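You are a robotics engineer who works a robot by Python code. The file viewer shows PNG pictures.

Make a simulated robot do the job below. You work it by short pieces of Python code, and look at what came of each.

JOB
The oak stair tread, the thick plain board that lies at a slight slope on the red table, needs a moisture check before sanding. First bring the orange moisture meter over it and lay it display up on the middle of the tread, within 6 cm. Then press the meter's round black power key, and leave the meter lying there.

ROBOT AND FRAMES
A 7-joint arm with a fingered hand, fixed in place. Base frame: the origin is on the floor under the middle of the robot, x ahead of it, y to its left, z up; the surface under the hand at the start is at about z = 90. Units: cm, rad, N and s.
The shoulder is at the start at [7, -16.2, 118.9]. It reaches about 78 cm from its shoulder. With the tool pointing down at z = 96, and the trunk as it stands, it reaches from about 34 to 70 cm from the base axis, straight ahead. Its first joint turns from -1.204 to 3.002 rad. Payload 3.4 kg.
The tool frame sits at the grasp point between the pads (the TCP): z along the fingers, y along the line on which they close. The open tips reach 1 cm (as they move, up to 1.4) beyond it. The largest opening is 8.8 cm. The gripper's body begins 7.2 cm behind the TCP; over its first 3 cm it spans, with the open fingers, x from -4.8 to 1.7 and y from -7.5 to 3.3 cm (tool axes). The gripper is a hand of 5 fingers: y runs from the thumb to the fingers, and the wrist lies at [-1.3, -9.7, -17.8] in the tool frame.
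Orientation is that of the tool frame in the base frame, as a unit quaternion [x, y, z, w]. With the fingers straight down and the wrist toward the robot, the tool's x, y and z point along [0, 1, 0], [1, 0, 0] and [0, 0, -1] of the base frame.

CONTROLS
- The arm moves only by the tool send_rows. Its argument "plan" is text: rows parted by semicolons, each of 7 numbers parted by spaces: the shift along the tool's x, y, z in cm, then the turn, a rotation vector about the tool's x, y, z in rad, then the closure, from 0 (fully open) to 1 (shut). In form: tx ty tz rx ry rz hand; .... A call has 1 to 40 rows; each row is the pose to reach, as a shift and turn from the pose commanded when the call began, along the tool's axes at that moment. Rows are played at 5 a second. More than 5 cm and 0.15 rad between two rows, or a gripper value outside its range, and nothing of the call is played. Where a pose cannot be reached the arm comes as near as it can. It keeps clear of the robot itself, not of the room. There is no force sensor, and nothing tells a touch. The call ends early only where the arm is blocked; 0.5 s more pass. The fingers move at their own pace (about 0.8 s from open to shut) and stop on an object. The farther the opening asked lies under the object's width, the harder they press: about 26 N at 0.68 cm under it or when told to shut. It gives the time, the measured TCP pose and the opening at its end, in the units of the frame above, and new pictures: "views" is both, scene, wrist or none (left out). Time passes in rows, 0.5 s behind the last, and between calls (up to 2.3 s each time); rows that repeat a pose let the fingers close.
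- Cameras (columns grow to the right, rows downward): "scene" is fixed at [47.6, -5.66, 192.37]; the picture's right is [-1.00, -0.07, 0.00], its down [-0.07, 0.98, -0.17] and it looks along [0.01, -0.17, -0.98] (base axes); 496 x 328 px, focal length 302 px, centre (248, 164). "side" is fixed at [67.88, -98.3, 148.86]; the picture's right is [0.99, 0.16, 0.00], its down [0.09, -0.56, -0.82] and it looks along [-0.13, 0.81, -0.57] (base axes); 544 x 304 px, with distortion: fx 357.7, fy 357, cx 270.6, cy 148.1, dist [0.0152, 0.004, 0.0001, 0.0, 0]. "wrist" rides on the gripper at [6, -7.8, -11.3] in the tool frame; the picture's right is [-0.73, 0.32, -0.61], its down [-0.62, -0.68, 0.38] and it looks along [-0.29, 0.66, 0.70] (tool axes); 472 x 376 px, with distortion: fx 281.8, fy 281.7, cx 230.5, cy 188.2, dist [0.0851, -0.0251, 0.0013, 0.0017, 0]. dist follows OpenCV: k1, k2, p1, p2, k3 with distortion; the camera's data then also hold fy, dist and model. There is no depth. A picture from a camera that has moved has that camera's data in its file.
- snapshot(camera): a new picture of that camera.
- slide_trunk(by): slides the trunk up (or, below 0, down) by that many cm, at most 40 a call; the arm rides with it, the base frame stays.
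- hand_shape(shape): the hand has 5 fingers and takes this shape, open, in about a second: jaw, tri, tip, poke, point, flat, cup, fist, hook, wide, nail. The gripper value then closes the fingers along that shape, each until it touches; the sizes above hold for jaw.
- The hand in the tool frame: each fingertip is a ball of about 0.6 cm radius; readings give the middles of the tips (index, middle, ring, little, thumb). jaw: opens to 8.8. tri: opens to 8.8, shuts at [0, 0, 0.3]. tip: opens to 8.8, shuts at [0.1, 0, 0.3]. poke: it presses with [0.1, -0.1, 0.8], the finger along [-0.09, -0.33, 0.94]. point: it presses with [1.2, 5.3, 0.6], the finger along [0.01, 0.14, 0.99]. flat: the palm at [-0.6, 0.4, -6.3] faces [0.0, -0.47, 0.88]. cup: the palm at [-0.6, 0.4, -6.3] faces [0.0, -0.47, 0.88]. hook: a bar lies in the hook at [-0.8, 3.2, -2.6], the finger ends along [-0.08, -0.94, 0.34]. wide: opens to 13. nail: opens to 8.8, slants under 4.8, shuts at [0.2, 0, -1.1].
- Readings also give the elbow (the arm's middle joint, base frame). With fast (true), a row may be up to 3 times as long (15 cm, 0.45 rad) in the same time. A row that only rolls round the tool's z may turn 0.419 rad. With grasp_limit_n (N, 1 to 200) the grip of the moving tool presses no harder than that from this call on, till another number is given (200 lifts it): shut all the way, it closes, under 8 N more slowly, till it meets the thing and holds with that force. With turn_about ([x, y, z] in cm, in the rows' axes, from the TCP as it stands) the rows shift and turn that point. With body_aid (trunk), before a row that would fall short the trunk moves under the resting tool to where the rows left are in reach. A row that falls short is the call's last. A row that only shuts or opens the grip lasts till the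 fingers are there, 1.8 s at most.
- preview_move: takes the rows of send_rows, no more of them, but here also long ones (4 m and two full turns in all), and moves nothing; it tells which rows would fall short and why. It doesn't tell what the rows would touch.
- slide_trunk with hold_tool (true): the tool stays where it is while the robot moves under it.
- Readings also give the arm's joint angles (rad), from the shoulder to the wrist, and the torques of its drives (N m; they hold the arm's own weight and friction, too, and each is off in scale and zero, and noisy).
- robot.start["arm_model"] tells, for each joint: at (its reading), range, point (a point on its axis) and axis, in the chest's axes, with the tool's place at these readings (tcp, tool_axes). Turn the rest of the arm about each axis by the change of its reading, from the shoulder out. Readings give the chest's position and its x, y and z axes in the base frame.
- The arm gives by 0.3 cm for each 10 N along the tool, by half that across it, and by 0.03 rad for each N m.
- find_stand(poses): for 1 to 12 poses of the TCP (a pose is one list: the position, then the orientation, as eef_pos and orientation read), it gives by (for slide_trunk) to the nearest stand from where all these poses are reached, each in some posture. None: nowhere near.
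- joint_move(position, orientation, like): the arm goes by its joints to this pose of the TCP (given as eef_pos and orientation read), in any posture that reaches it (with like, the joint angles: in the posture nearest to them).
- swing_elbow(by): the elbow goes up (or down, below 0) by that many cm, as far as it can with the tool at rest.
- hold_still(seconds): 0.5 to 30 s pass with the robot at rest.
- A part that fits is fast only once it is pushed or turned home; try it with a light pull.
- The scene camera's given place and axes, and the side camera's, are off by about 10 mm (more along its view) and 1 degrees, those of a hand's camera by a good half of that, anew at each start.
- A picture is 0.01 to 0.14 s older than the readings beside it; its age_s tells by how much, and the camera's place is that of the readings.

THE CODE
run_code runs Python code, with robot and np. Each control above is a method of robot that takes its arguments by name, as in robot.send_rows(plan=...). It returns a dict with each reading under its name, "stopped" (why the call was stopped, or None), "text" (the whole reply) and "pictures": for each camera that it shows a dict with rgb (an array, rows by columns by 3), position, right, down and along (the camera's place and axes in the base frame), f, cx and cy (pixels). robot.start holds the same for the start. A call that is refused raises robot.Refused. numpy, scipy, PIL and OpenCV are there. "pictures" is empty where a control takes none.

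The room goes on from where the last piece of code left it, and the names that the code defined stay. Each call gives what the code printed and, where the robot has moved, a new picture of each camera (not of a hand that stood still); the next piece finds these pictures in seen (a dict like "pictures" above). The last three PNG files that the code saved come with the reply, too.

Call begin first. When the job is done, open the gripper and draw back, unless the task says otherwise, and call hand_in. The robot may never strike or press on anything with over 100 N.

Request:
begin()

```text
The code runs in /workdir/runs/start0.
clock: 0.0
eef_pos: [33.4, -43.44, 114.63]
orientation: [0.707, 0.708, 0.0, -0.001]
grip_width: 8.76
shape: jaw
fingertips: [[0.45, 4.91, 0.13], [-0.89, 5.0, 0.3], [-2.27, 5.01, 0.05], [-3.62, 4.83, -1.58], [0.01, -5.01, 0.13]]
joint angles: [0.293, 2.564, -0.77, 2.012, -0.278, 0.49, 2.468]
joint torques: [2.37, 8.88, 3.75, -4.38, 0.19, -0.36, 0.07]
elbow: [2.02, -34.6, 143.1]
trunk travel left (down, up): [-67.5, 26.5]
chest position: [-0.12, -0.3, 118.8]
chest axes: [[1.0, 0.0, 0.0003], [0.0, 1.0, 0.0022], [-0.0003, -0.0022, 1.0]]
at 0 s; pictures: scene, wrist, side
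```

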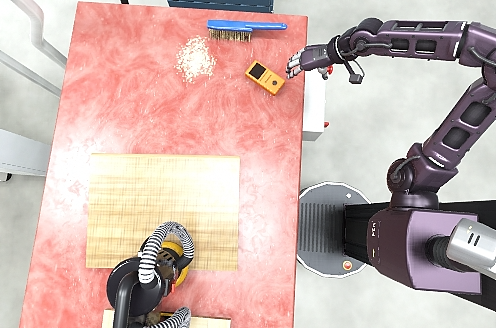

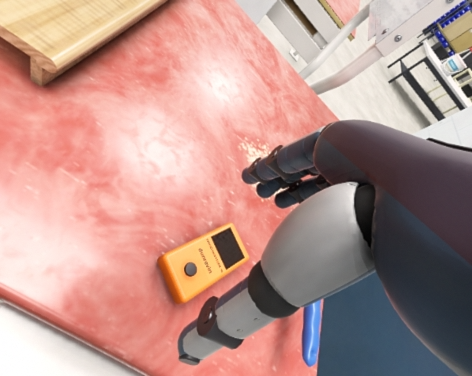

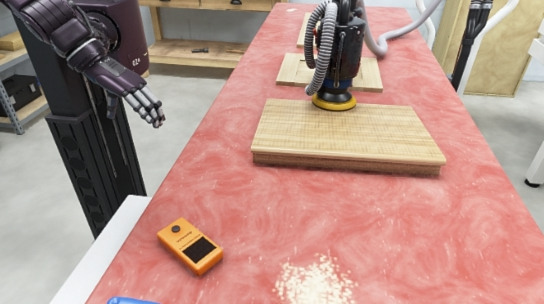

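```python
import cv2, json
from PIL import Image
s=robot.start
for k,v in s.items():
    if k not in('pictures','text'): print(k,v)
for n,p in s['pictures'].items():
    print(n,{k:v for k,v in p.items() if k!='rgb'})
    Image.fromarray(p['rgb']).resize((p['rgb'].shape[1]*3,p['rgb'].shape[0]*3),Image.LANCZOS).save(f'{n}_big.png')
```

```text
stopped None
clock 0.0
eef_pos [33.4, -43.44, 114.63]
orientation [0.707, 0.708, 0.0, -0.001]
grip_width 8.76
shape jaw
fingertips [[0.45, 4.91, 0.13], [-0.89, 5.0, 0.3], [-2.27, 5.01, 0.05], [-3.62, 4.83, -1.58], [0.01, -5.01, 0.13]]
joint angles [0.293, 2.564, -0.77, 2.012, -0.278, 0.49, 2.468]
joint torques [2.37, 8.88, 3.75, -4.38, 0.19, -0.36, 0.07]
elbow [2.02, -34.6, 143.1]
trunk travel left (down, up) [-67.5, 26.5]
chest position [-0.12, -0.3, 118.8]
chest axes [[1.0, 0.0, 0.0003], [0.0, 1.0, 0.0022], [-0.0003, -0.0022, 1.0]]
arm_model {'at': [0.29356, 2.56424, -0.76882, 2.01202, -0.27716, 0.49026, 2.46772], 'range': [[-1.15192, 2.96706], [-0.40143, 2.56563], [-2.56563, 2.56563], [0.03491, 2.51327], [-2.86234, 2.86234], [-1.41372, 1.41372], [-3.00197, 3.00197]], 'point': [[7.04, -9.25, 0.02], [7.04, -15.9, 0.03], [4.79, -20.95, 7.48], [1.83, -34.38, 24.41], [9.07, -38.95, 22.26], [23.71, -44.18, 13.69], [27.02, -44.2, 9.3]], 'axis': [[0.0, -1.0, 0.0022], [-0.9573, -0.0006, -0.289], [-0.2421, -0.5441, 0.8033], [0.5523, 0.6034, 0.5752], [0.8247, -0.2948, -0.4826], [0.4979, 0.7831, 0.3725], [0.6013, -0.0022, -0.799]], 'slides': [False, False, False, False, False, False, False], 'tcp': [33.38, -42.98, -4.1], 'tool_axes': [[-0.0009, 1.0, -0.0035], [1.0, 0.0009, -0.0007], [-0.0007, -0.0035, -1.0]]}
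scene {'position': array([ 47.6 ,  -5.66, 192.37]), 'right': array([-0.9974, -0.0727,  0.    ]), 'down': array([-0.0716,  0.9823, -0.1732]), 'along': array([ 0.0126, -0.1727, -0.9849]), 'f': 302.2, 'cx': 248.0, 'cy': 164.0, 'age_s': 0.045}
wrist {'position': array([ 25.53, -37.39, 126.03]), 'right': array([ 0.3225, -0.7263,  0.6071]), 'down': array([-0.6811, -0.6235, -0.3839]), 'along': array([ 0.6573, -0.2897, -0.6957]), 'f': 281.8, 'cx': 230.5, 'cy': 188.2, 'fy': 281.7, 'dist': array([ 0.0851, -0.0251,  0.0013,  0.0017,  0.    ]), 'model': 'radial', 'age_s': 0.032}
side {'position': array([ 67.88, -98.3 , 148.86]), 'right': array([0.987 , 0.1609, 0.    ]), 'down': array([ 0.0921, -0.5647, -0.8202]), 'along': array([-0.132 ,  0.8095, -0.5721]), 'f': 357.7, 'cx': 270.6, 'cy': 148.1, 'fy': 357.0, 'dist': array([0.0152, 0.004 , 0.0001, 0.    , 0.    ]), 'model': 'radial', 'age_s': 0.043}
at 0 s; pictures: scene_big.png, wrist_big.png, side_big.png
```

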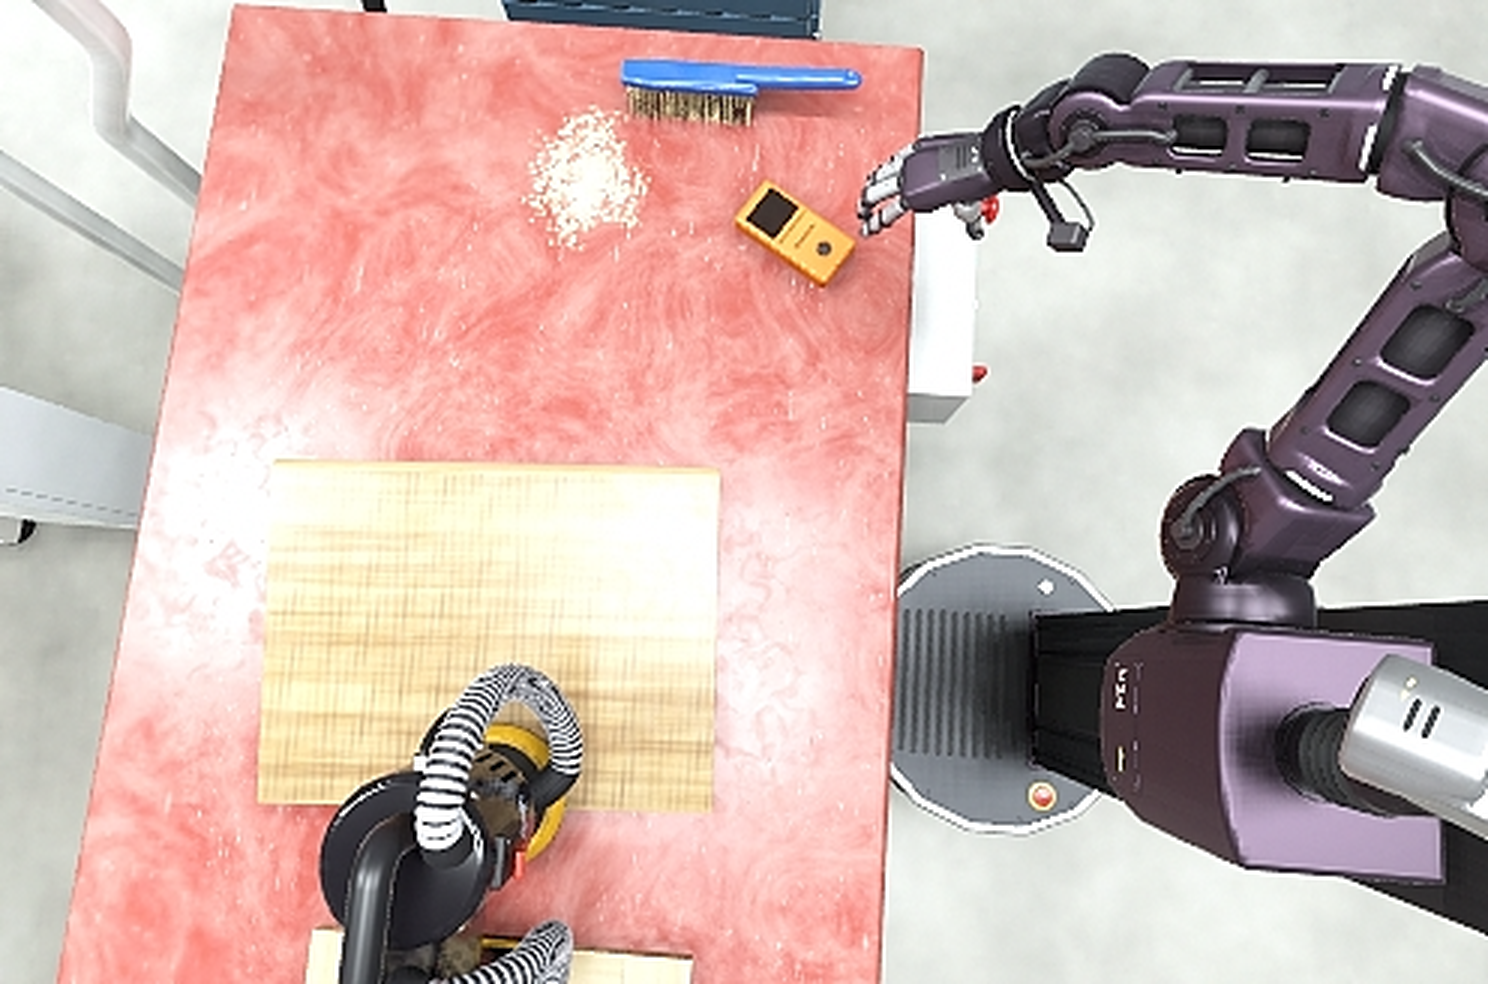

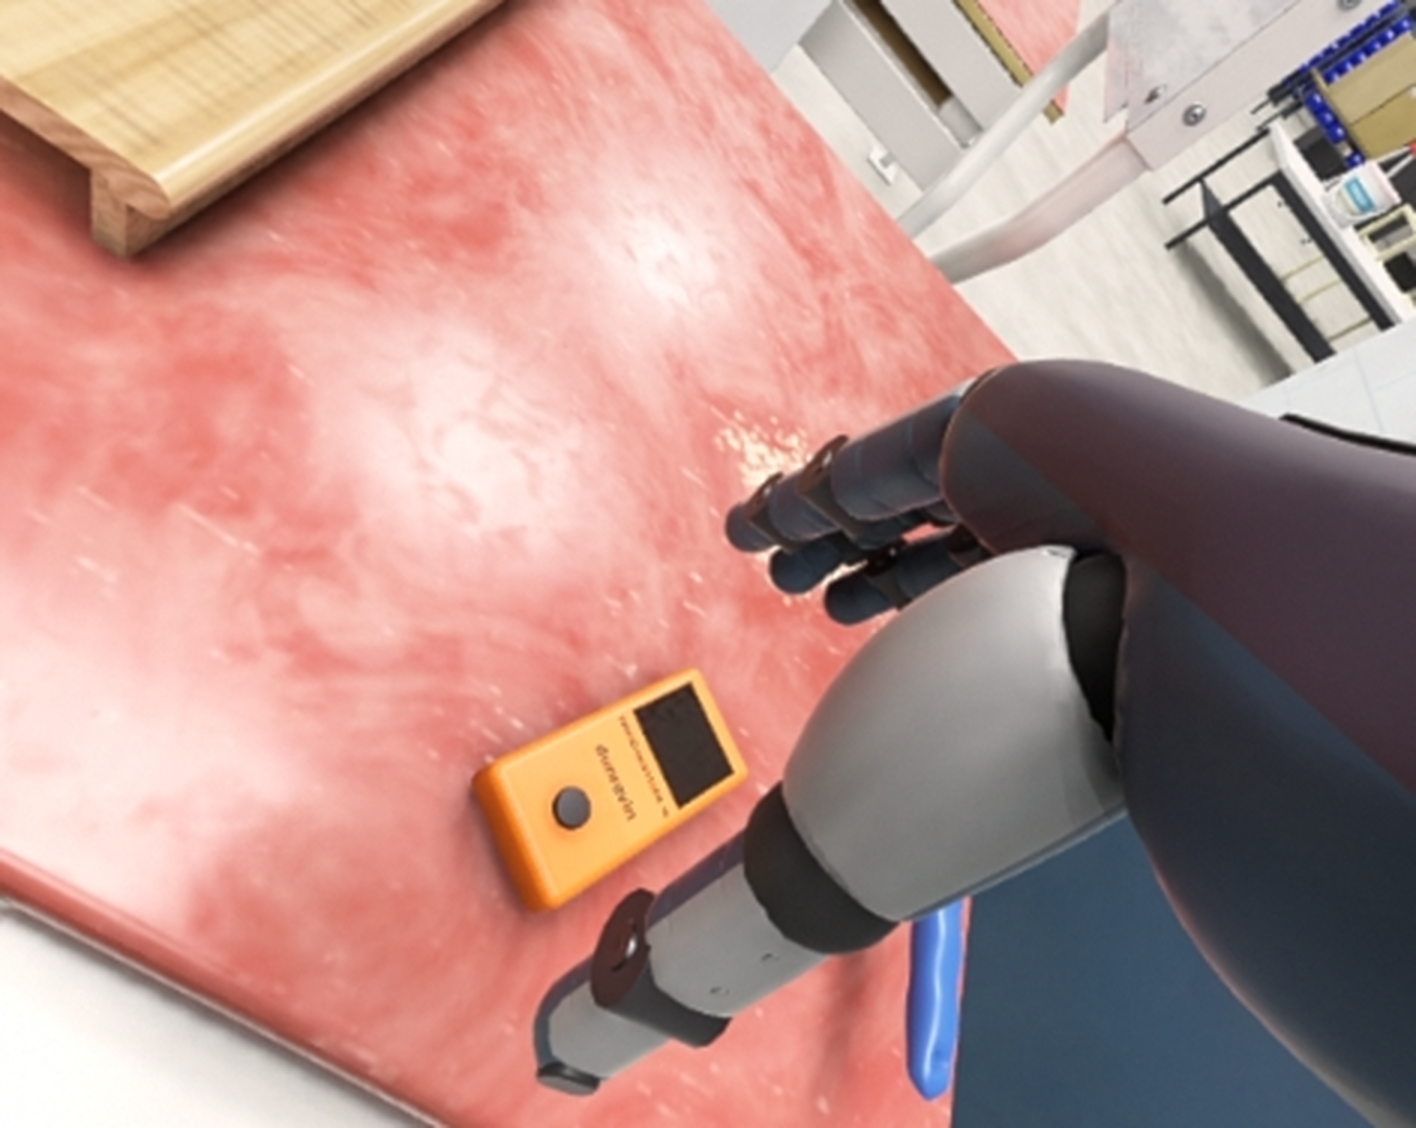

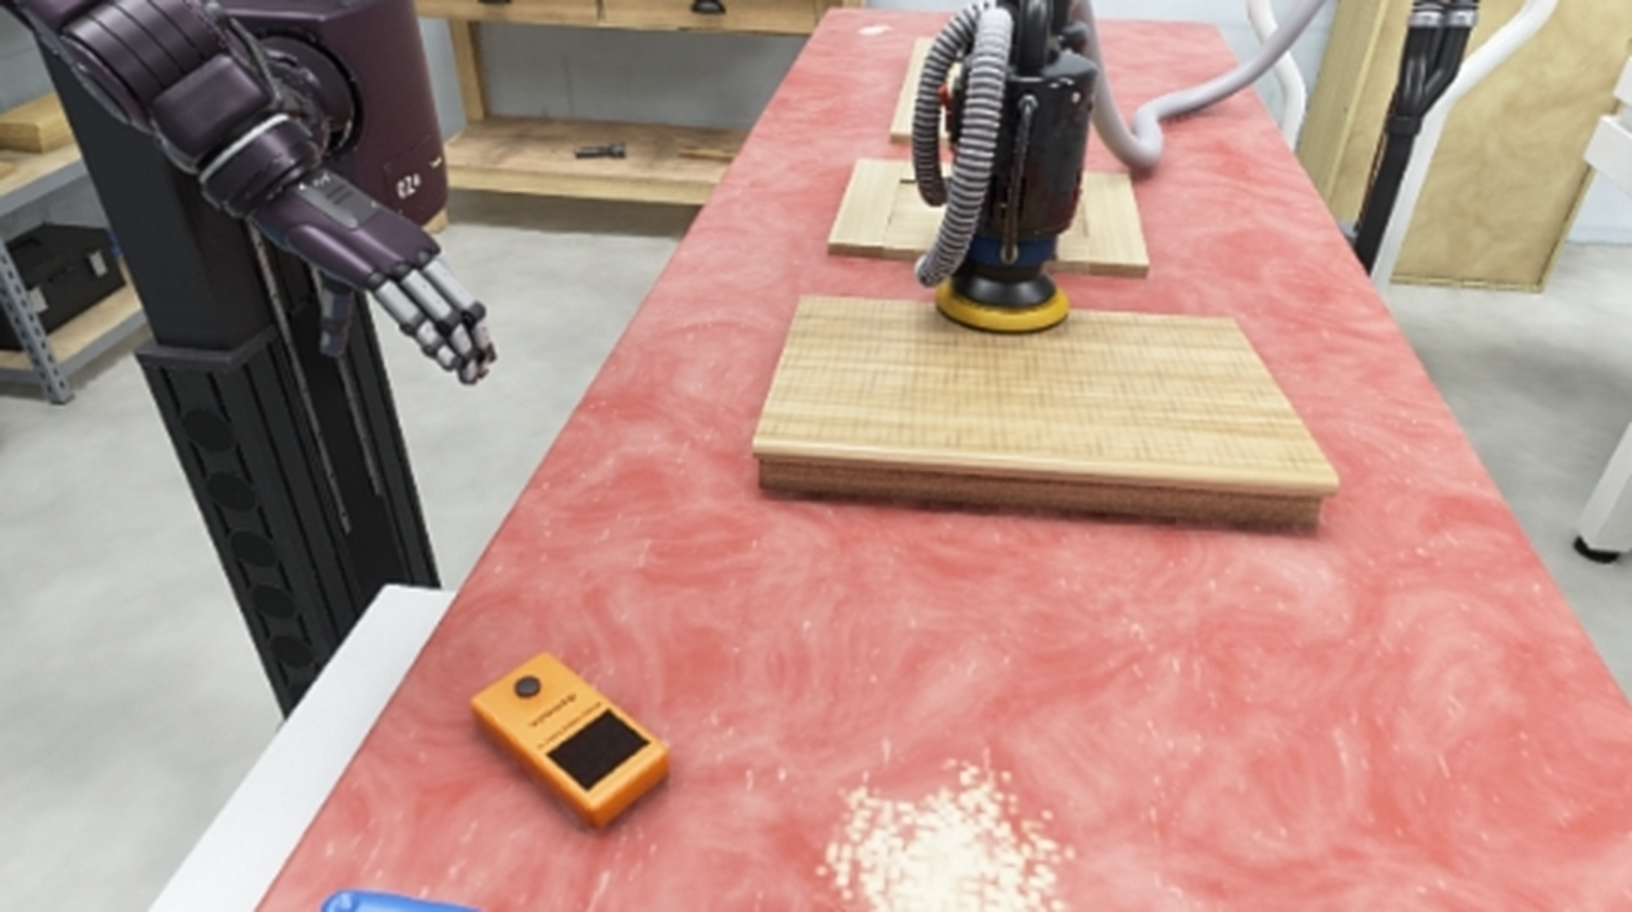

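```python
from scipy.spatial.transform import Rotation as Rot
np.set_printoptions(precision=2,suppress=True)
def Kd(p):
    return np.array([[p['f'],0,p['cx']],[0,p.get('fy',p['f']),p['cy']],[0,0,1.]]), np.array(p.get('dist',np.zeros(5)),float)
def ray(p,uv,sc=1):
    uv=(np.array(uv,float)+.5)/sc-.5
    K,d=Kd(p); x,y=cv2.undistortPoints(uv.reshape(1,1,2),K,d).ravel()
    v=p['right']*x+p['down']*y+p['along']; return np.array(p['position'],float),v/np.linalg.norm(v)
def onz(p,uv,z,sc=1):
    o,v=ray(p,uv,sc); return o+v*(z-o[2])/v[2]
def tri(rs):
    A=sum(np.eye(3)-np.outer(v,v) for o,v in rs); b=sum((np.eye(3)-np.outer(v,v))@o for o,v in rs)
    X=np.linalg.solve(A,b); return X,np.array([np.linalg.norm(np.cross(X-o,v)) for o,v in rs])
def proj(p,X,sc=1):
    X=np.atleast_2d(X)-p['position']; C=np.stack([X@p['right'],X@p['down'],X@p['along']],1)
    K,d=Kd(p); uv=cv2.projectPoints(C,np.zeros(3),np.zeros(3),K,d)[0].reshape(-1,2); return (uv+.5)*sc-.5
P0=s['pictures']; S,W,D=P0['scene'],P0['wrist'],P0['side']
pts={'key':((824,248),(572,808),(527,686)),
'd1':((772,189),(733,773),(588,791)),'d2':((798,207),(681,808),(547,752)),'d3':((775,236),(635,712),(609,711)),'d4':((746,216),(692,685),(650,741)),
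't1':((720,470),(160,195),(755,443)),'t2':((275,461),None,(1336,480)),'t3':((258,802),None,(1236,319)),'t4':((713,811),None,(802,296))}
for k,v in pts.items():
    rs=[ray(p,u,3) for p,u in zip((S,W,D),v) if u]
    print(k,*tri(rs), '| s+d',tri([rs[0],rs[-1]])[0], '| w+d',tri([rs[-2],rs[-1]])[0])
print(tri([ray(W,(128,256),3),ray(D,(760,490),3)]))
```

```text
key [ 41.14 -51.59  93.67] [1.02 0.94 0.5 ] | s+d [ 41.46 -52.21  94.49] | w+d [ 40.63 -50.98  93.24]
d1 [ 47.81 -58.84  93.21] [0.85 0.77 0.44] | s+d [ 48.   -59.29  94.03] | w+d [ 47.4  -58.31  92.84]
d2 [ 44.43 -56.63  93.47] [1.   0.85 0.52] | s+d [ 44.73 -57.12  94.38] | w+d [ 43.9  -56.05  93.09]
d3 [ 47.06 -52.61  93.4 ] [1.05 1.02 0.36] | s+d [ 47.32 -53.28  94.31] | w+d [ 46.66 -51.91  92.86]
d4 [ 50.52 -54.8   93.51] [1.09 0.99 0.39] | s+d [ 50.78 -55.4   94.55] | w+d [ 50.07 -54.09  92.99]
t1 [ 50.96 -24.21  96.21] [0.97 0.86 0.2 ] | s+d [ 51.31 -24.84  96.68] | w+d [ 50.63 -23.46  95.72]
t2 [ 99.02 -22.19  96.71] [0.53 0.53] | s+d [ 99.02 -22.19  96.71] | w+d [ 99.02 -22.19  96.71]
t3 [97.42 13.58 92.35] [0.34 0.34] | s+d [97.42 13.58 92.35] | w+d [97.42 13.58 92.35]
t4 [49.3  10.89 92.55] [0.48 0.48] | s+d [49.3  10.89 92.55] | w+d [49.3  10.89 92.55]
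(array([ 50.98, -22.76,  90.43]), array([0.4, 0.4]))
at 0 s; pictures: none, as the robot has not moved
```

```python
from scipy.spatial.transform import Slerp
R0=Rot.from_matrix(np.array([[0,1,0],[1,0,0],[0,0,-1.]]).T)
def Rz(d): return Rot.from_euler('z',d,degrees=True)
def ori(yaw,ty=0,tx=0): return Rz(yaw)*R0*Rot.from_euler('y',ty,degrees=True)*Rot.from_euler('x',tx,degrees=True)
st={'p':np.array(s['eef_pos']),'R':Rot.from_quat(s['orientation']),'g':0.,'r':s}
shots=[dict(pics=P0,r=s)]
def upd(r):
    st['p']=np.array(r['eef_pos']); st['R']=Rot.from_quat(r['orientation']); st['r']=r
    if r.get('pictures'): shots.append(dict(pics=r['pictures'],r=r))
    print('stopped',r['stopped'],'pos',r['eef_pos'],'q',r['orientation'],'w',r['grip_width'],'\n j',r['joint angles'],'\n tq',r['joint torques'],'elbow',r['elbow'],'chest',r['chest position'])
    return r
def plan(way,step=2.5,rs=0.1,g=None):
    p0,Ra=st['p'],st['R']; rows=[]; pp,Rp=p0,Ra
    g=st['g'] if g is None else g
    for p,R in way:
        p=np.array(p,float); R=Rp if R is None else R
        n=max(1,int(np.ceil(max(np.linalg.norm(p-pp)/step,(Rp.inv()*R).magnitude()/rs))))
        sl=Slerp([0,1],Rot.concatenate([Rp,R]))
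        for i in range(1,n+1):
            t=i/n; rows.append([*Ra.inv().apply(pp+(p-pp)*t-p0),*(Ra.inv()*sl(t)).as_rotvec(),g])
        pp,Rp=p,R
    return '; '.join(' '.join(f'{x:.4f}' for x in r) for r in rows)
def go(way,step=2.5,rs=0.1,g=None,**kw):
    pl=plan(way,step,rs,g)
    if g is not None: st['g']=g
    return upd(robot.send_rows(plan=pl,**kw))
def prev(way,step=5,rs=0.15):
    print(robot.preview_move(plan=plan(way,step,rs))['text'])
def big(p,name,sc=3,box=None):
    im=Image.fromarray(p['rgb'])
    if box: im=im.crop(box)
    im.resize((im.width*sc,im.height*sc),Image.LANCZOS).save(name+'.png')
def pose(p,R): return [*map(float,p),*map(float,R.as_quat())]
for x in (70,72,74):
  for yaw,ty in ((10,0),(30,0),(45,-20),(45,20),(-20,20),(-20,-20)):
    r=robot.find_stand(poses=[pose((x,-6,96),ori(yaw,ty))]); print(x,yaw,ty,r['text'][:200].replace('\n',' '))
prev([((44,-54,108),ori(56)),((44,-54,92),None)])
big(D,'sander',5,(280,0,420,130))
```

```text
70 10 0 by: 0.0
70 30 0 by: None
70 45 -20 by: 0.0
70 45 20 by: None
70 -20 20 by: 0.0
70 -20 -20 by: None
72 10 0 by: None
72 30 0 by: None
72 45 -20 by: None
72 45 20 by: None
72 -20 20 by: 0.0
72 -20 -20 by: None
74 10 0 by: None
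74 30 0 by: None
74 45 -20 by: None
74 45 20 by: None
74 -20 20 by: None
74 -20 -20 by: None
would fall short: row 7, 8, 9, 10, 11 (row 7: joint 6 at its end (1 is at the shoulder); short by 1.8 cm and 0.105 rad; no clear posture reaches the last pose from here; it does with the tool turned by [-0.14, -0.209, 0.0] rad about the base axes; with body_aid the robot looks for a place from which the rows are in reach)
fingertips at the last pose, as now bent (base frame): [[46.3, -49.6, 91.8], [47.5, -50.3, 91.7], [48.7, -51.1, 92.0], [49.6, -52.0, 93.6], [41.2, -58.1, 91.9]]
at 0 s; pictures: scene, wrist, side, sander.png
```

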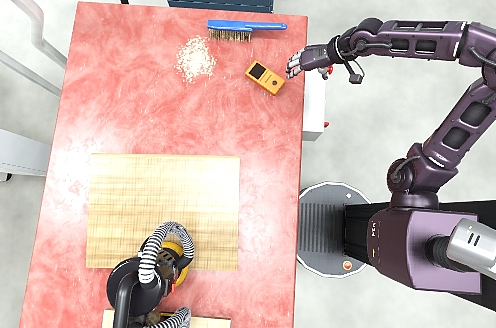

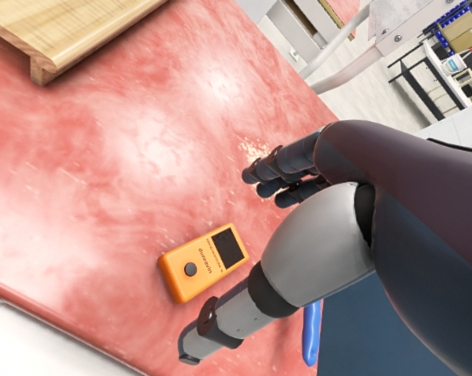

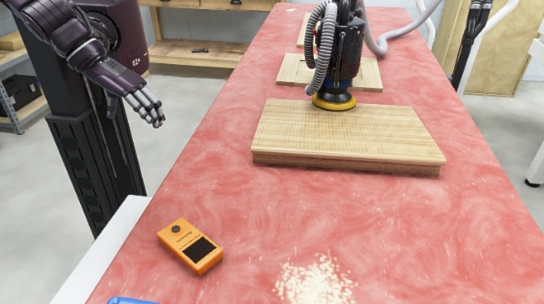

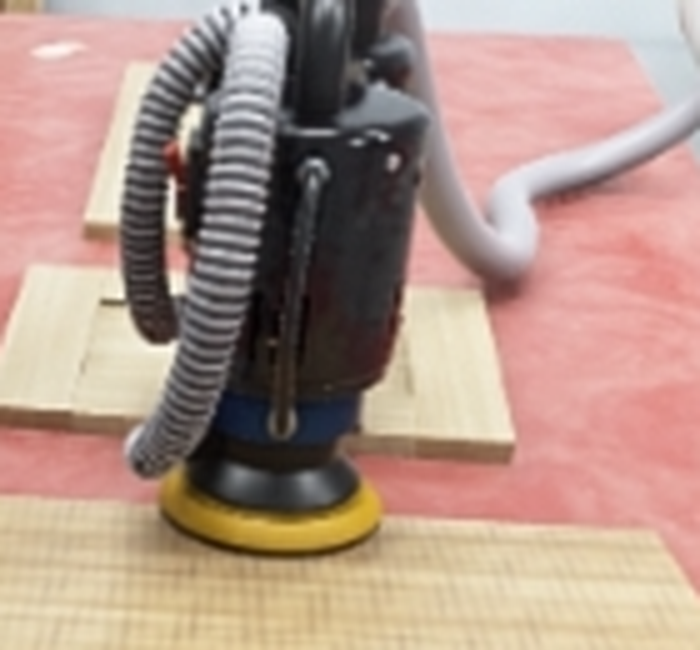

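```python
from scipy.optimize import least_squares
AM=s['arm_model']; q0=np.array(AM['at']); PT=np.array(AM['point']); AX=np.array(AM['axis']); AX/=np.linalg.norm(AX,axis=1)[:,None]
RG=np.array(AM['range']); TA=Rot.from_matrix(np.array(AM['tool_axes']).T).as_matrix(); CH=np.array(s['chest position']); CA=np.array(s['chest axes']).T
def rod(a,t):
    K=np.array([[0,-a[2],a[1]],[a[2],0,-a[0]],[-a[1],a[0],0]]); return np.eye(3)+np.sin(t)*K+(1-np.cos(t))*K@K
def fk(q,dz=0,all=False):
    R=np.eye(3); t=np.zeros(3); js=[]
    for i in range(7):
        js.append(CH+[0,0,dz]+CA@(R@PT[i]+t))
        Ri=rod(AX[i],q[i]-q0[i]); t=t+R@(PT[i]-Ri@PT[i]); R=R@Ri
    p=CH+[0,0,dz]+CA@(R@np.array(AM['tcp'])+t)
    return (p,CA@R@TA,js) if all else (p,CA@R@TA)
print(fk(np.array(s['joint angles'])))
rng=np.random.default_rng(0)
def ik(p,R,dz=0,qi=None,m=0.05):
    Rm=R.as_matrix()
    def f(q):
        a,b=fk(q,dz); return np.r_[a-p,20*Rot.from_matrix(Rm.T@b).as_rotvec()]
    qi=np.clip(q0 if qi is None else qi,RG[:,0]+m+1e-3,RG[:,1]-m-1e-3)
    r=least_squares(f,qi,bounds=(RG[:,0]+m,RG[:,1]-m),max_nfev=60); return r.x,np.linalg.norm(r.fun)
def ikm(p,R,dz=0,n=4):
    best=ik(p,R,dz)
    for i in range(n):
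        if best[1]<.05: break
        c=ik(p,R,dz,rng.uniform(RG[:,0],RG[:,1]))
        if c[1]<best[1]: best=c
    return best
for yaw in (56,-124):
  for ty in (-30,-15,0,15,30):
    for dz in (0,-10,-20):
        q,e=ikm(np.array((44,-54,92.)),ori(yaw,ty),dz); print(yaw,ty,dz,round(e,2),q)
print('disc',tri([ray(S,(497,790),3),ray(D,(1003,298),3)]))
print('hose low',tri([ray(S,(565,785),3),ray(D,(930,270),3)]))
print('hose top',tri([ray(S,(440,820),3),ray(D,(993,18),3)]))
```

```text
(array([ 33.23, -43.3 , 114.57]), array([[-0.,  1., -0.],
       [ 1.,  0., -0.],
       [-0., -0., -1.]]))
56 -30 0 0.0 [ 0.18  1.54 -0.54  1.25 -0.68  0.73  1.17]
56 -30 -10 0.0 [ 0.08  1.78 -0.42  1.33 -0.53  0.79  1.25]
56 -30 -20 0.0 [ 2.75  1.57 -2.39  1.27 -1.17  1.28  1.67]
56 -15 0 0.0 [ 0.52  1.28 -0.41  0.95 -1.19  1.26  1.47]
56 -15 -10 0.0 [-0.65  1.81  0.32  1.02 -0.54  1.14  1.38]
56 -15 -20 0.0 [-0.43  1.98  0.13  0.92 -0.42  1.31  1.43]
56 0 0 0.65 [ 1.62  1.1  -2.52  0.5  -0.08  1.36  1.2 ]
56 0 -10 1.12 [-0.94  2.07  0.08  0.72 -0.    1.36  1.28]
56 0 -20 2.8 [-0.55  2.17 -0.19  0.86 -0.    1.36  1.38]
56 15 0 4.15 [ 1.67  1.11 -2.52  0.58 -0.19  1.36  1.39]
56 15 -10 4.94 [-0.93  2.22 -0.28  0.81 -2.81 -1.36 -1.86]
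56 15 -20 6.52 [-0.56  2.19 -0.22  0.91 -0.    1.36  1.52]
56 30 0 7.83 [ 1.7   1.12 -2.52  0.65 -0.24  1.36  1.56]
56 30 -10 8.49 [-0.9   2.12 -0.02  0.84 -0.    1.36  1.57]
56 30 -20 10.28 [-0.55  2.19 -0.22  0.96 -0.    1.36  1.67]
-124 -30 0 3.33 [ 1.62  0.43  2.46  0.62 -0.    1.36 -1.78]
-124 -30 -10 4.35 [ 1.95  0.39  2.52  0.86  2.81 -1.36  1.39]
-124 -30 -20 5.37 [ 2.05  0.25  2.15  0.93 -0.    1.36 -2.02]
-124 -15 0 0.0 [ 1.49  0.34  1.94  0.62 -2.51 -1.36  1.3 ]
-124 -15 -10 0.28 [ 1.78  0.3   2.05  0.78 -2.81 -1.36  1.25]
-124 -15 -20 1.98 [ 1.97  0.21  1.91  0.91 -2.81 -1.36  1.12]
-124 0 0 0.0 [ 1.63  0.16  2.04  1.12 -2.54 -0.89  1.33]
-124 0 -10 0.0 [-0.88  2.37  0.07  1.18  1.9  -1.34  2.15]
-124 0 -20 0.0 [ 1.92  0.11  1.72  1.09  0.62  1.24 -2.05]
-124 15 0 0.0 [ 1.66  0.04  2.05  1.42 -2.3  -0.54  1.26]
-124 15 -10 0.04 [-0.73  2.17  0.21  1.48  1.46 -1.36  2.54]
-124 15 -20 0.05 [-0.5   2.37 -0.    1.42  1.72 -1.36  2.35]
-124 30 0 0.0 [ 0.82 -0.03  1.05  1.62 -1.05 -1.2   1.13]
-124 30 -10 0.0 [-0.62  2.21 -0.    1.71  1.26 -1.2   2.95]
-124 30 -20 0.0 [ 1.38 -0.04  1.06  1.67  1.7   1.28 -2.34]
disc (array([71.81, 10.15, 94.56]), array([0.38, 0.38]))
hose low (array([63.94,  8.55, 98.13]), array([0.64, 0.64]))
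hose top (array([ 68.  ,   7.63, 124.48]), array([0.48, 0.48]))
at 0 s; pictures: none, as the robot has not moved
```

```python
way=[((46,-42,120),ori(56,-20))]
prev(way)
r=go(way,views='both')
r2=robot.snapshot(camera='side'); shots[-1]['pics']['side']=r2['pictures']['side']
big(r['pictures']['wrist'],'w1')
```

```text
every row is in reach
fingertips at the last pose, as now bent (base frame): [[48.3, -37.6, 119.7], [49.5, -38.3, 120.0], [50.5, -39.0, 120.8], [51.0, -39.5, 122.8], [43.2, -46.1, 119.9]]
stopped None pos [45.95, -42.06, 119.97] q [0.288, 0.942, -0.049, 0.166] w 8.77 
 j [-0.049, 2.162, -0.03, 1.454, -0.471, 1.014, 1.784] 
 tq [5.96, 10.96, 5.33, -3.47, 0.45, -0.39, 0.02] elbow [10.73, -41.89, 135.6] chest [-0.02, -0.23, 118.92]
at 3 s; pictures: scene, wrist, side, w1.png
```

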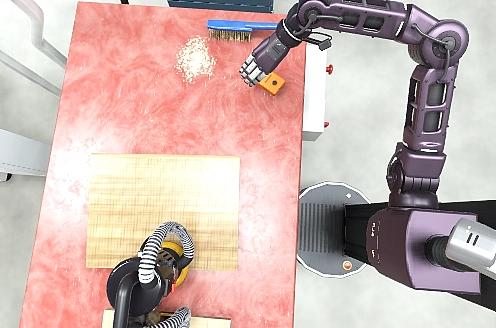

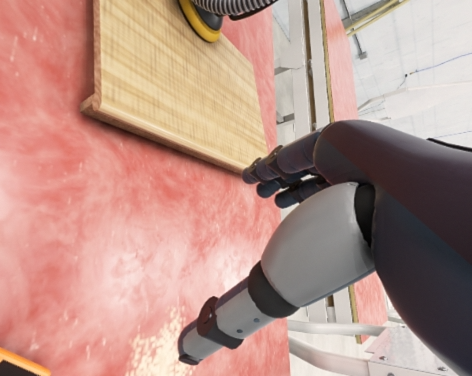

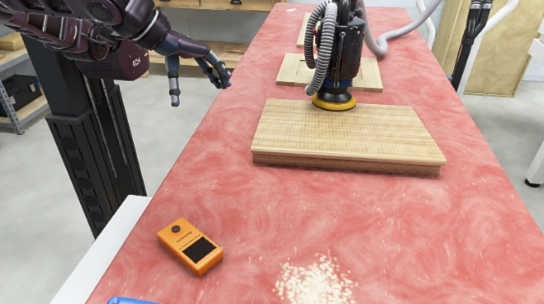

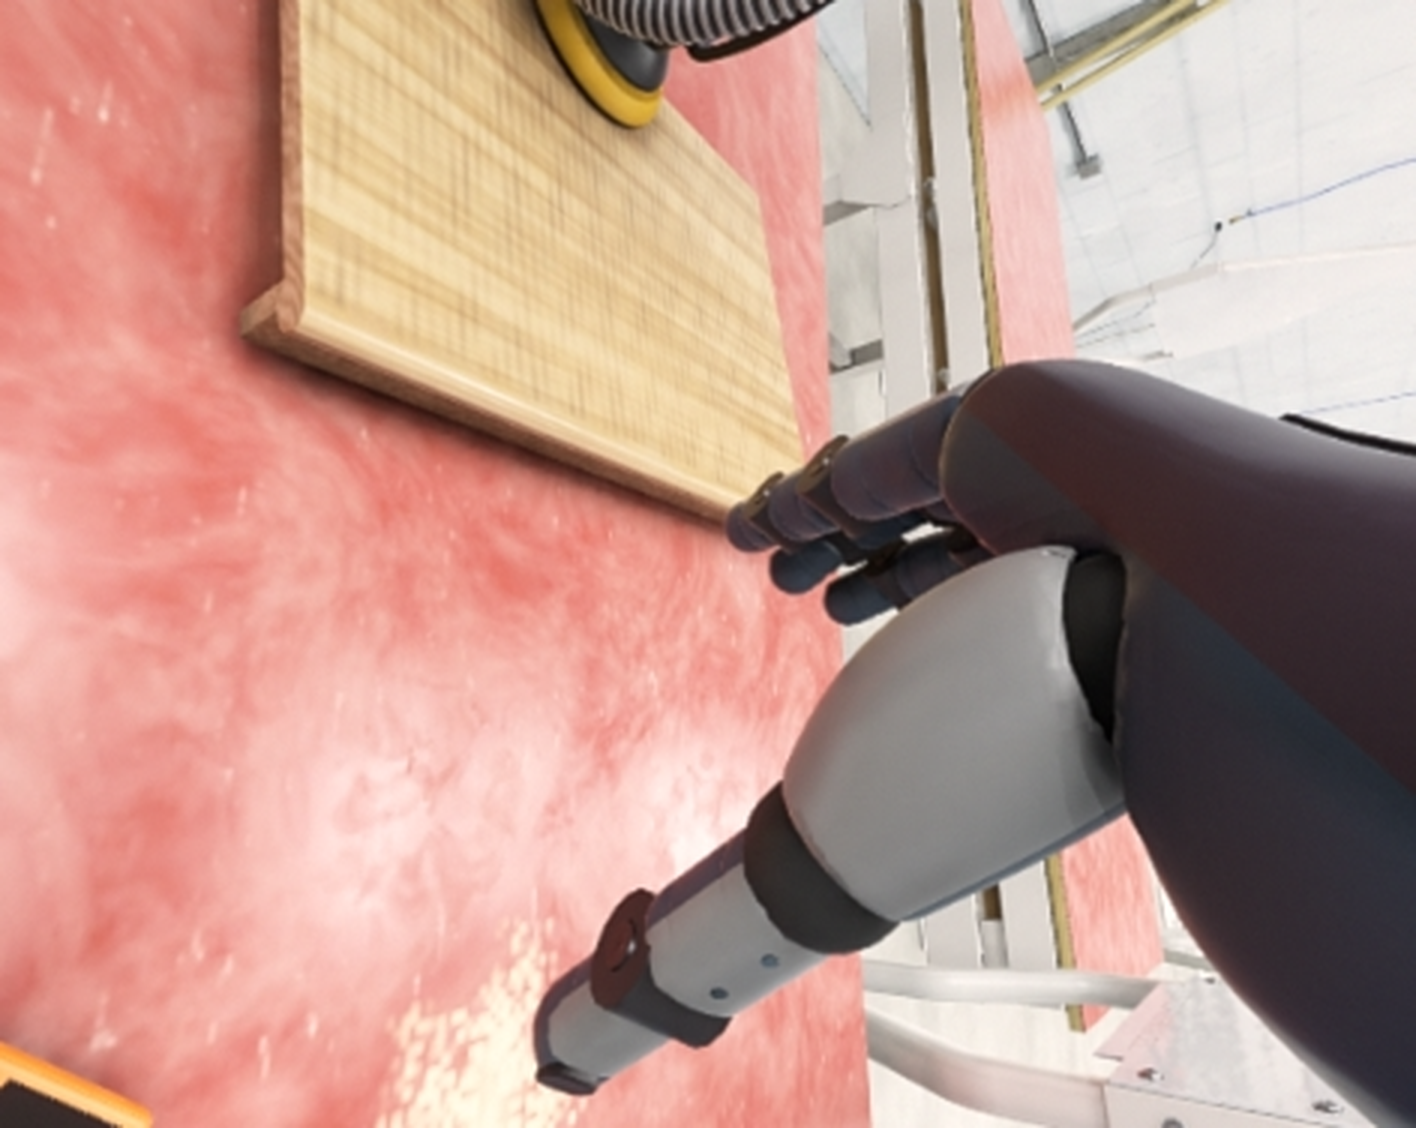

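```python
def look(way,name,**kw):
    r=go(way,views='both',**kw)
    r2=robot.snapshot(camera='side'); shots[-1]['pics']['side']=r2['pictures']['side']
    big(r['pictures']['wrist'],name); return r
way=[((47,-12,113),ori(56,-22))]
prev(way)
r=look(way,'w2')
```

```text
would fall short: row 7 (row 7: joint 2, 7 at its end (1 is at the shoulder); short by 3.0 cm and 0.0 rad; another posture of the arm reaches the last pose; with body_aid the robot looks for a place from which the rows are in reach)
fingertips at the last pose, as now bent (base frame): [[49.4, -7.6, 112.5], [50.6, -8.3, 112.9], [51.6, -8.9, 113.8], [52.0, -9.4, 115.7], [44.2, -16.1, 112.8]]
stopped None pos [47.11, -14.65, 113.76] q [0.286, 0.939, -0.054, 0.181] w 8.77 
 j [-0.316, 2.566, 0.328, 2.145, -1.134, 0.29, 3.009] 
 tq [7.4, 4.45, 4.03, -4.18, 0.03, -0.43, 0.09] elbow [17.83, -32.21, 143.36] chest [-0.04, -0.18, 118.87]
at 6 s; pictures: scene, wrist, side, w2.png
```

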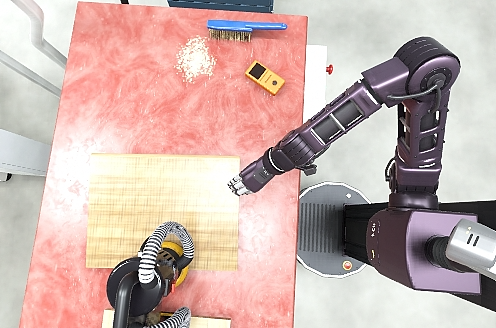

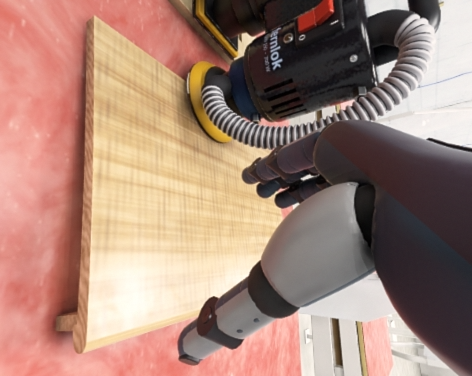

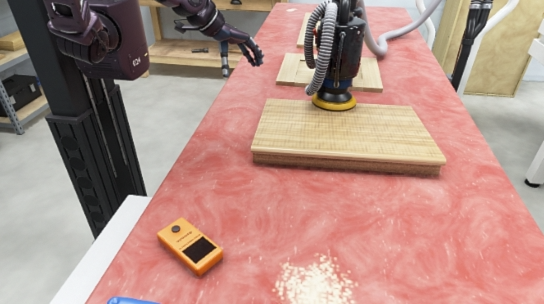

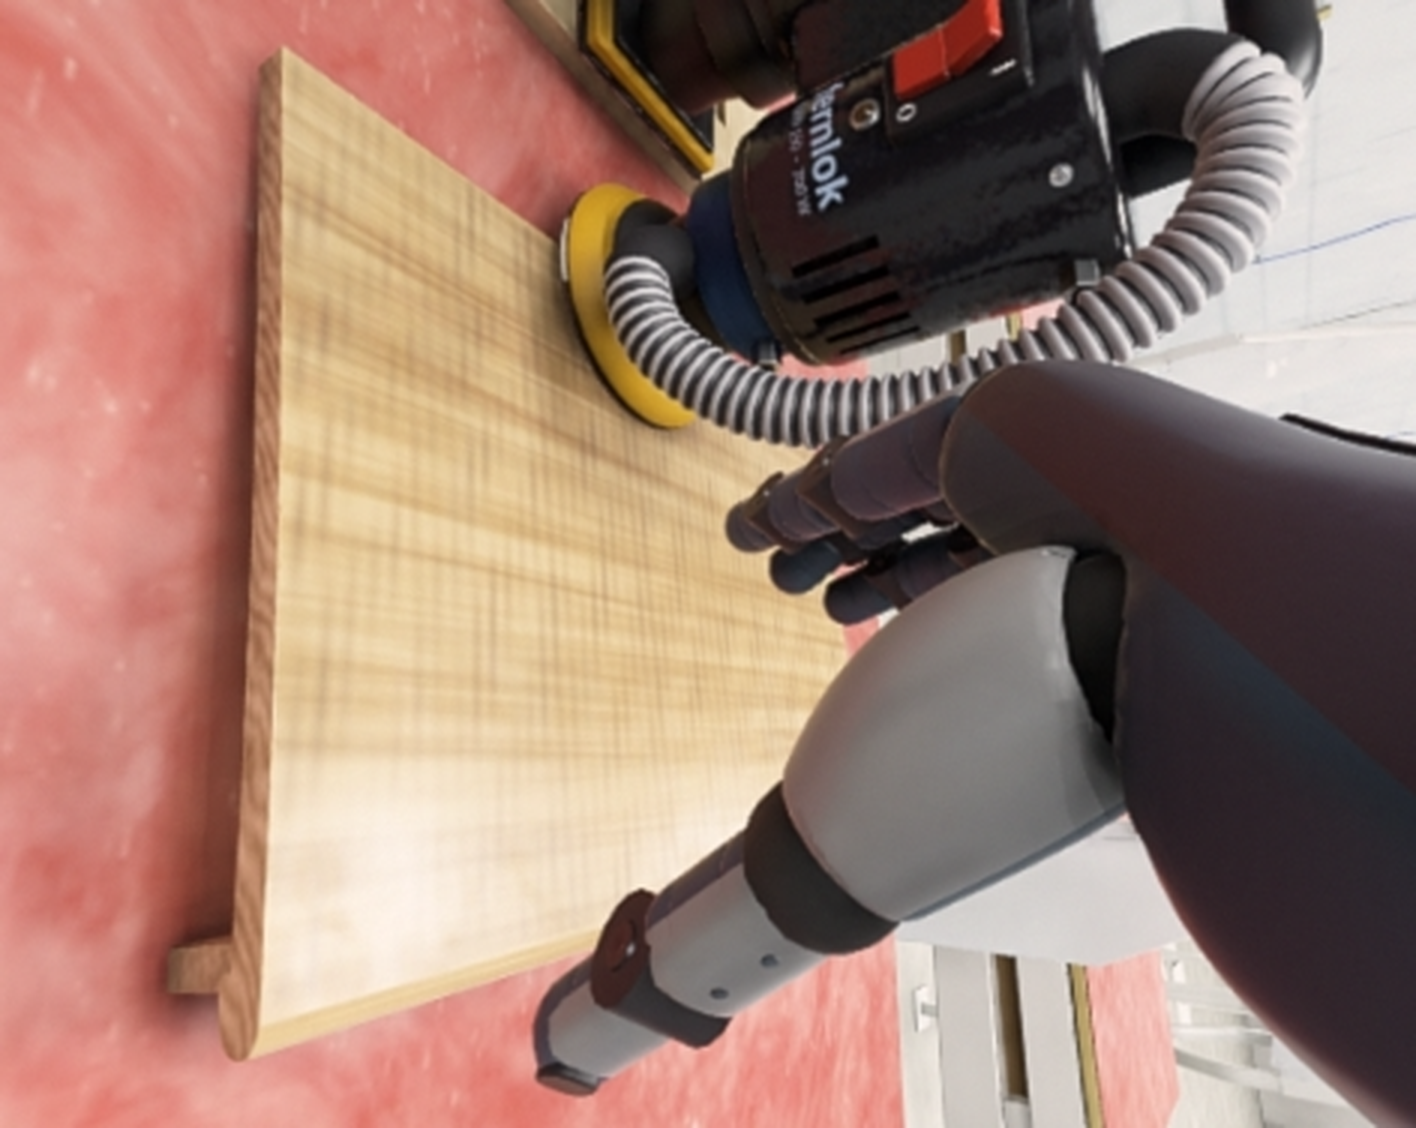

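```python
way=[((46,-42,116),ori(56,-20)),((40,-57,108),ori(40,-10))]
prev(way)
r=look(way,'w3')
way=[((44,-54,101),ori(56,-16))]
prev(way)
r=look(way,'w4')
```

```text
every row is in reach
fingertips at the last pose, as now bent (base frame): [[43.3, -53.6, 107.8], [44.3, -54.6, 107.9], [45.1, -55.6, 108.5], [45.6, -56.5, 110.3], [36.0, -60.3, 108.0]]
stopped None pos [39.83, -57.42, 108.34] q [0.422, 0.902, -0.038, 0.08] w 8.77 
 j [0.003, 1.78, -0.086, 1.058, -0.778, 1.25, 1.78] 
 tq [4.8, 14.37, 5.41, -1.73, 0.36, -0.27, 0.1] elbow [9.64, -46.6, 124.64] chest [-0.08, -0.28, 118.51]
every row is in reach
fingertips at the last pose, as now bent (base frame): [[46.3, -49.4, 100.4], [47.5, -50.1, 100.7], [48.6, -50.8, 101.3], [49.2, -51.4, 103.2], [41.2, -57.9, 100.7]]
stopped None pos [44.01, -53.94, 100.61] q [0.287, 0.948, -0.039, 0.131] w 8.77 
 j [-0.632, 1.801, 0.264, 1.058, -0.52, 1.087, 1.361] 
 tq [6.83, 11.03, 4.87, -2.14, 0.42, -0.14, 0.1] elbow [13.67, -46.01, 123.3] chest [-0.07, -0.3, 118.51]
at 12 s; pictures: scene, wrist, side, w3.png, w4.png
```

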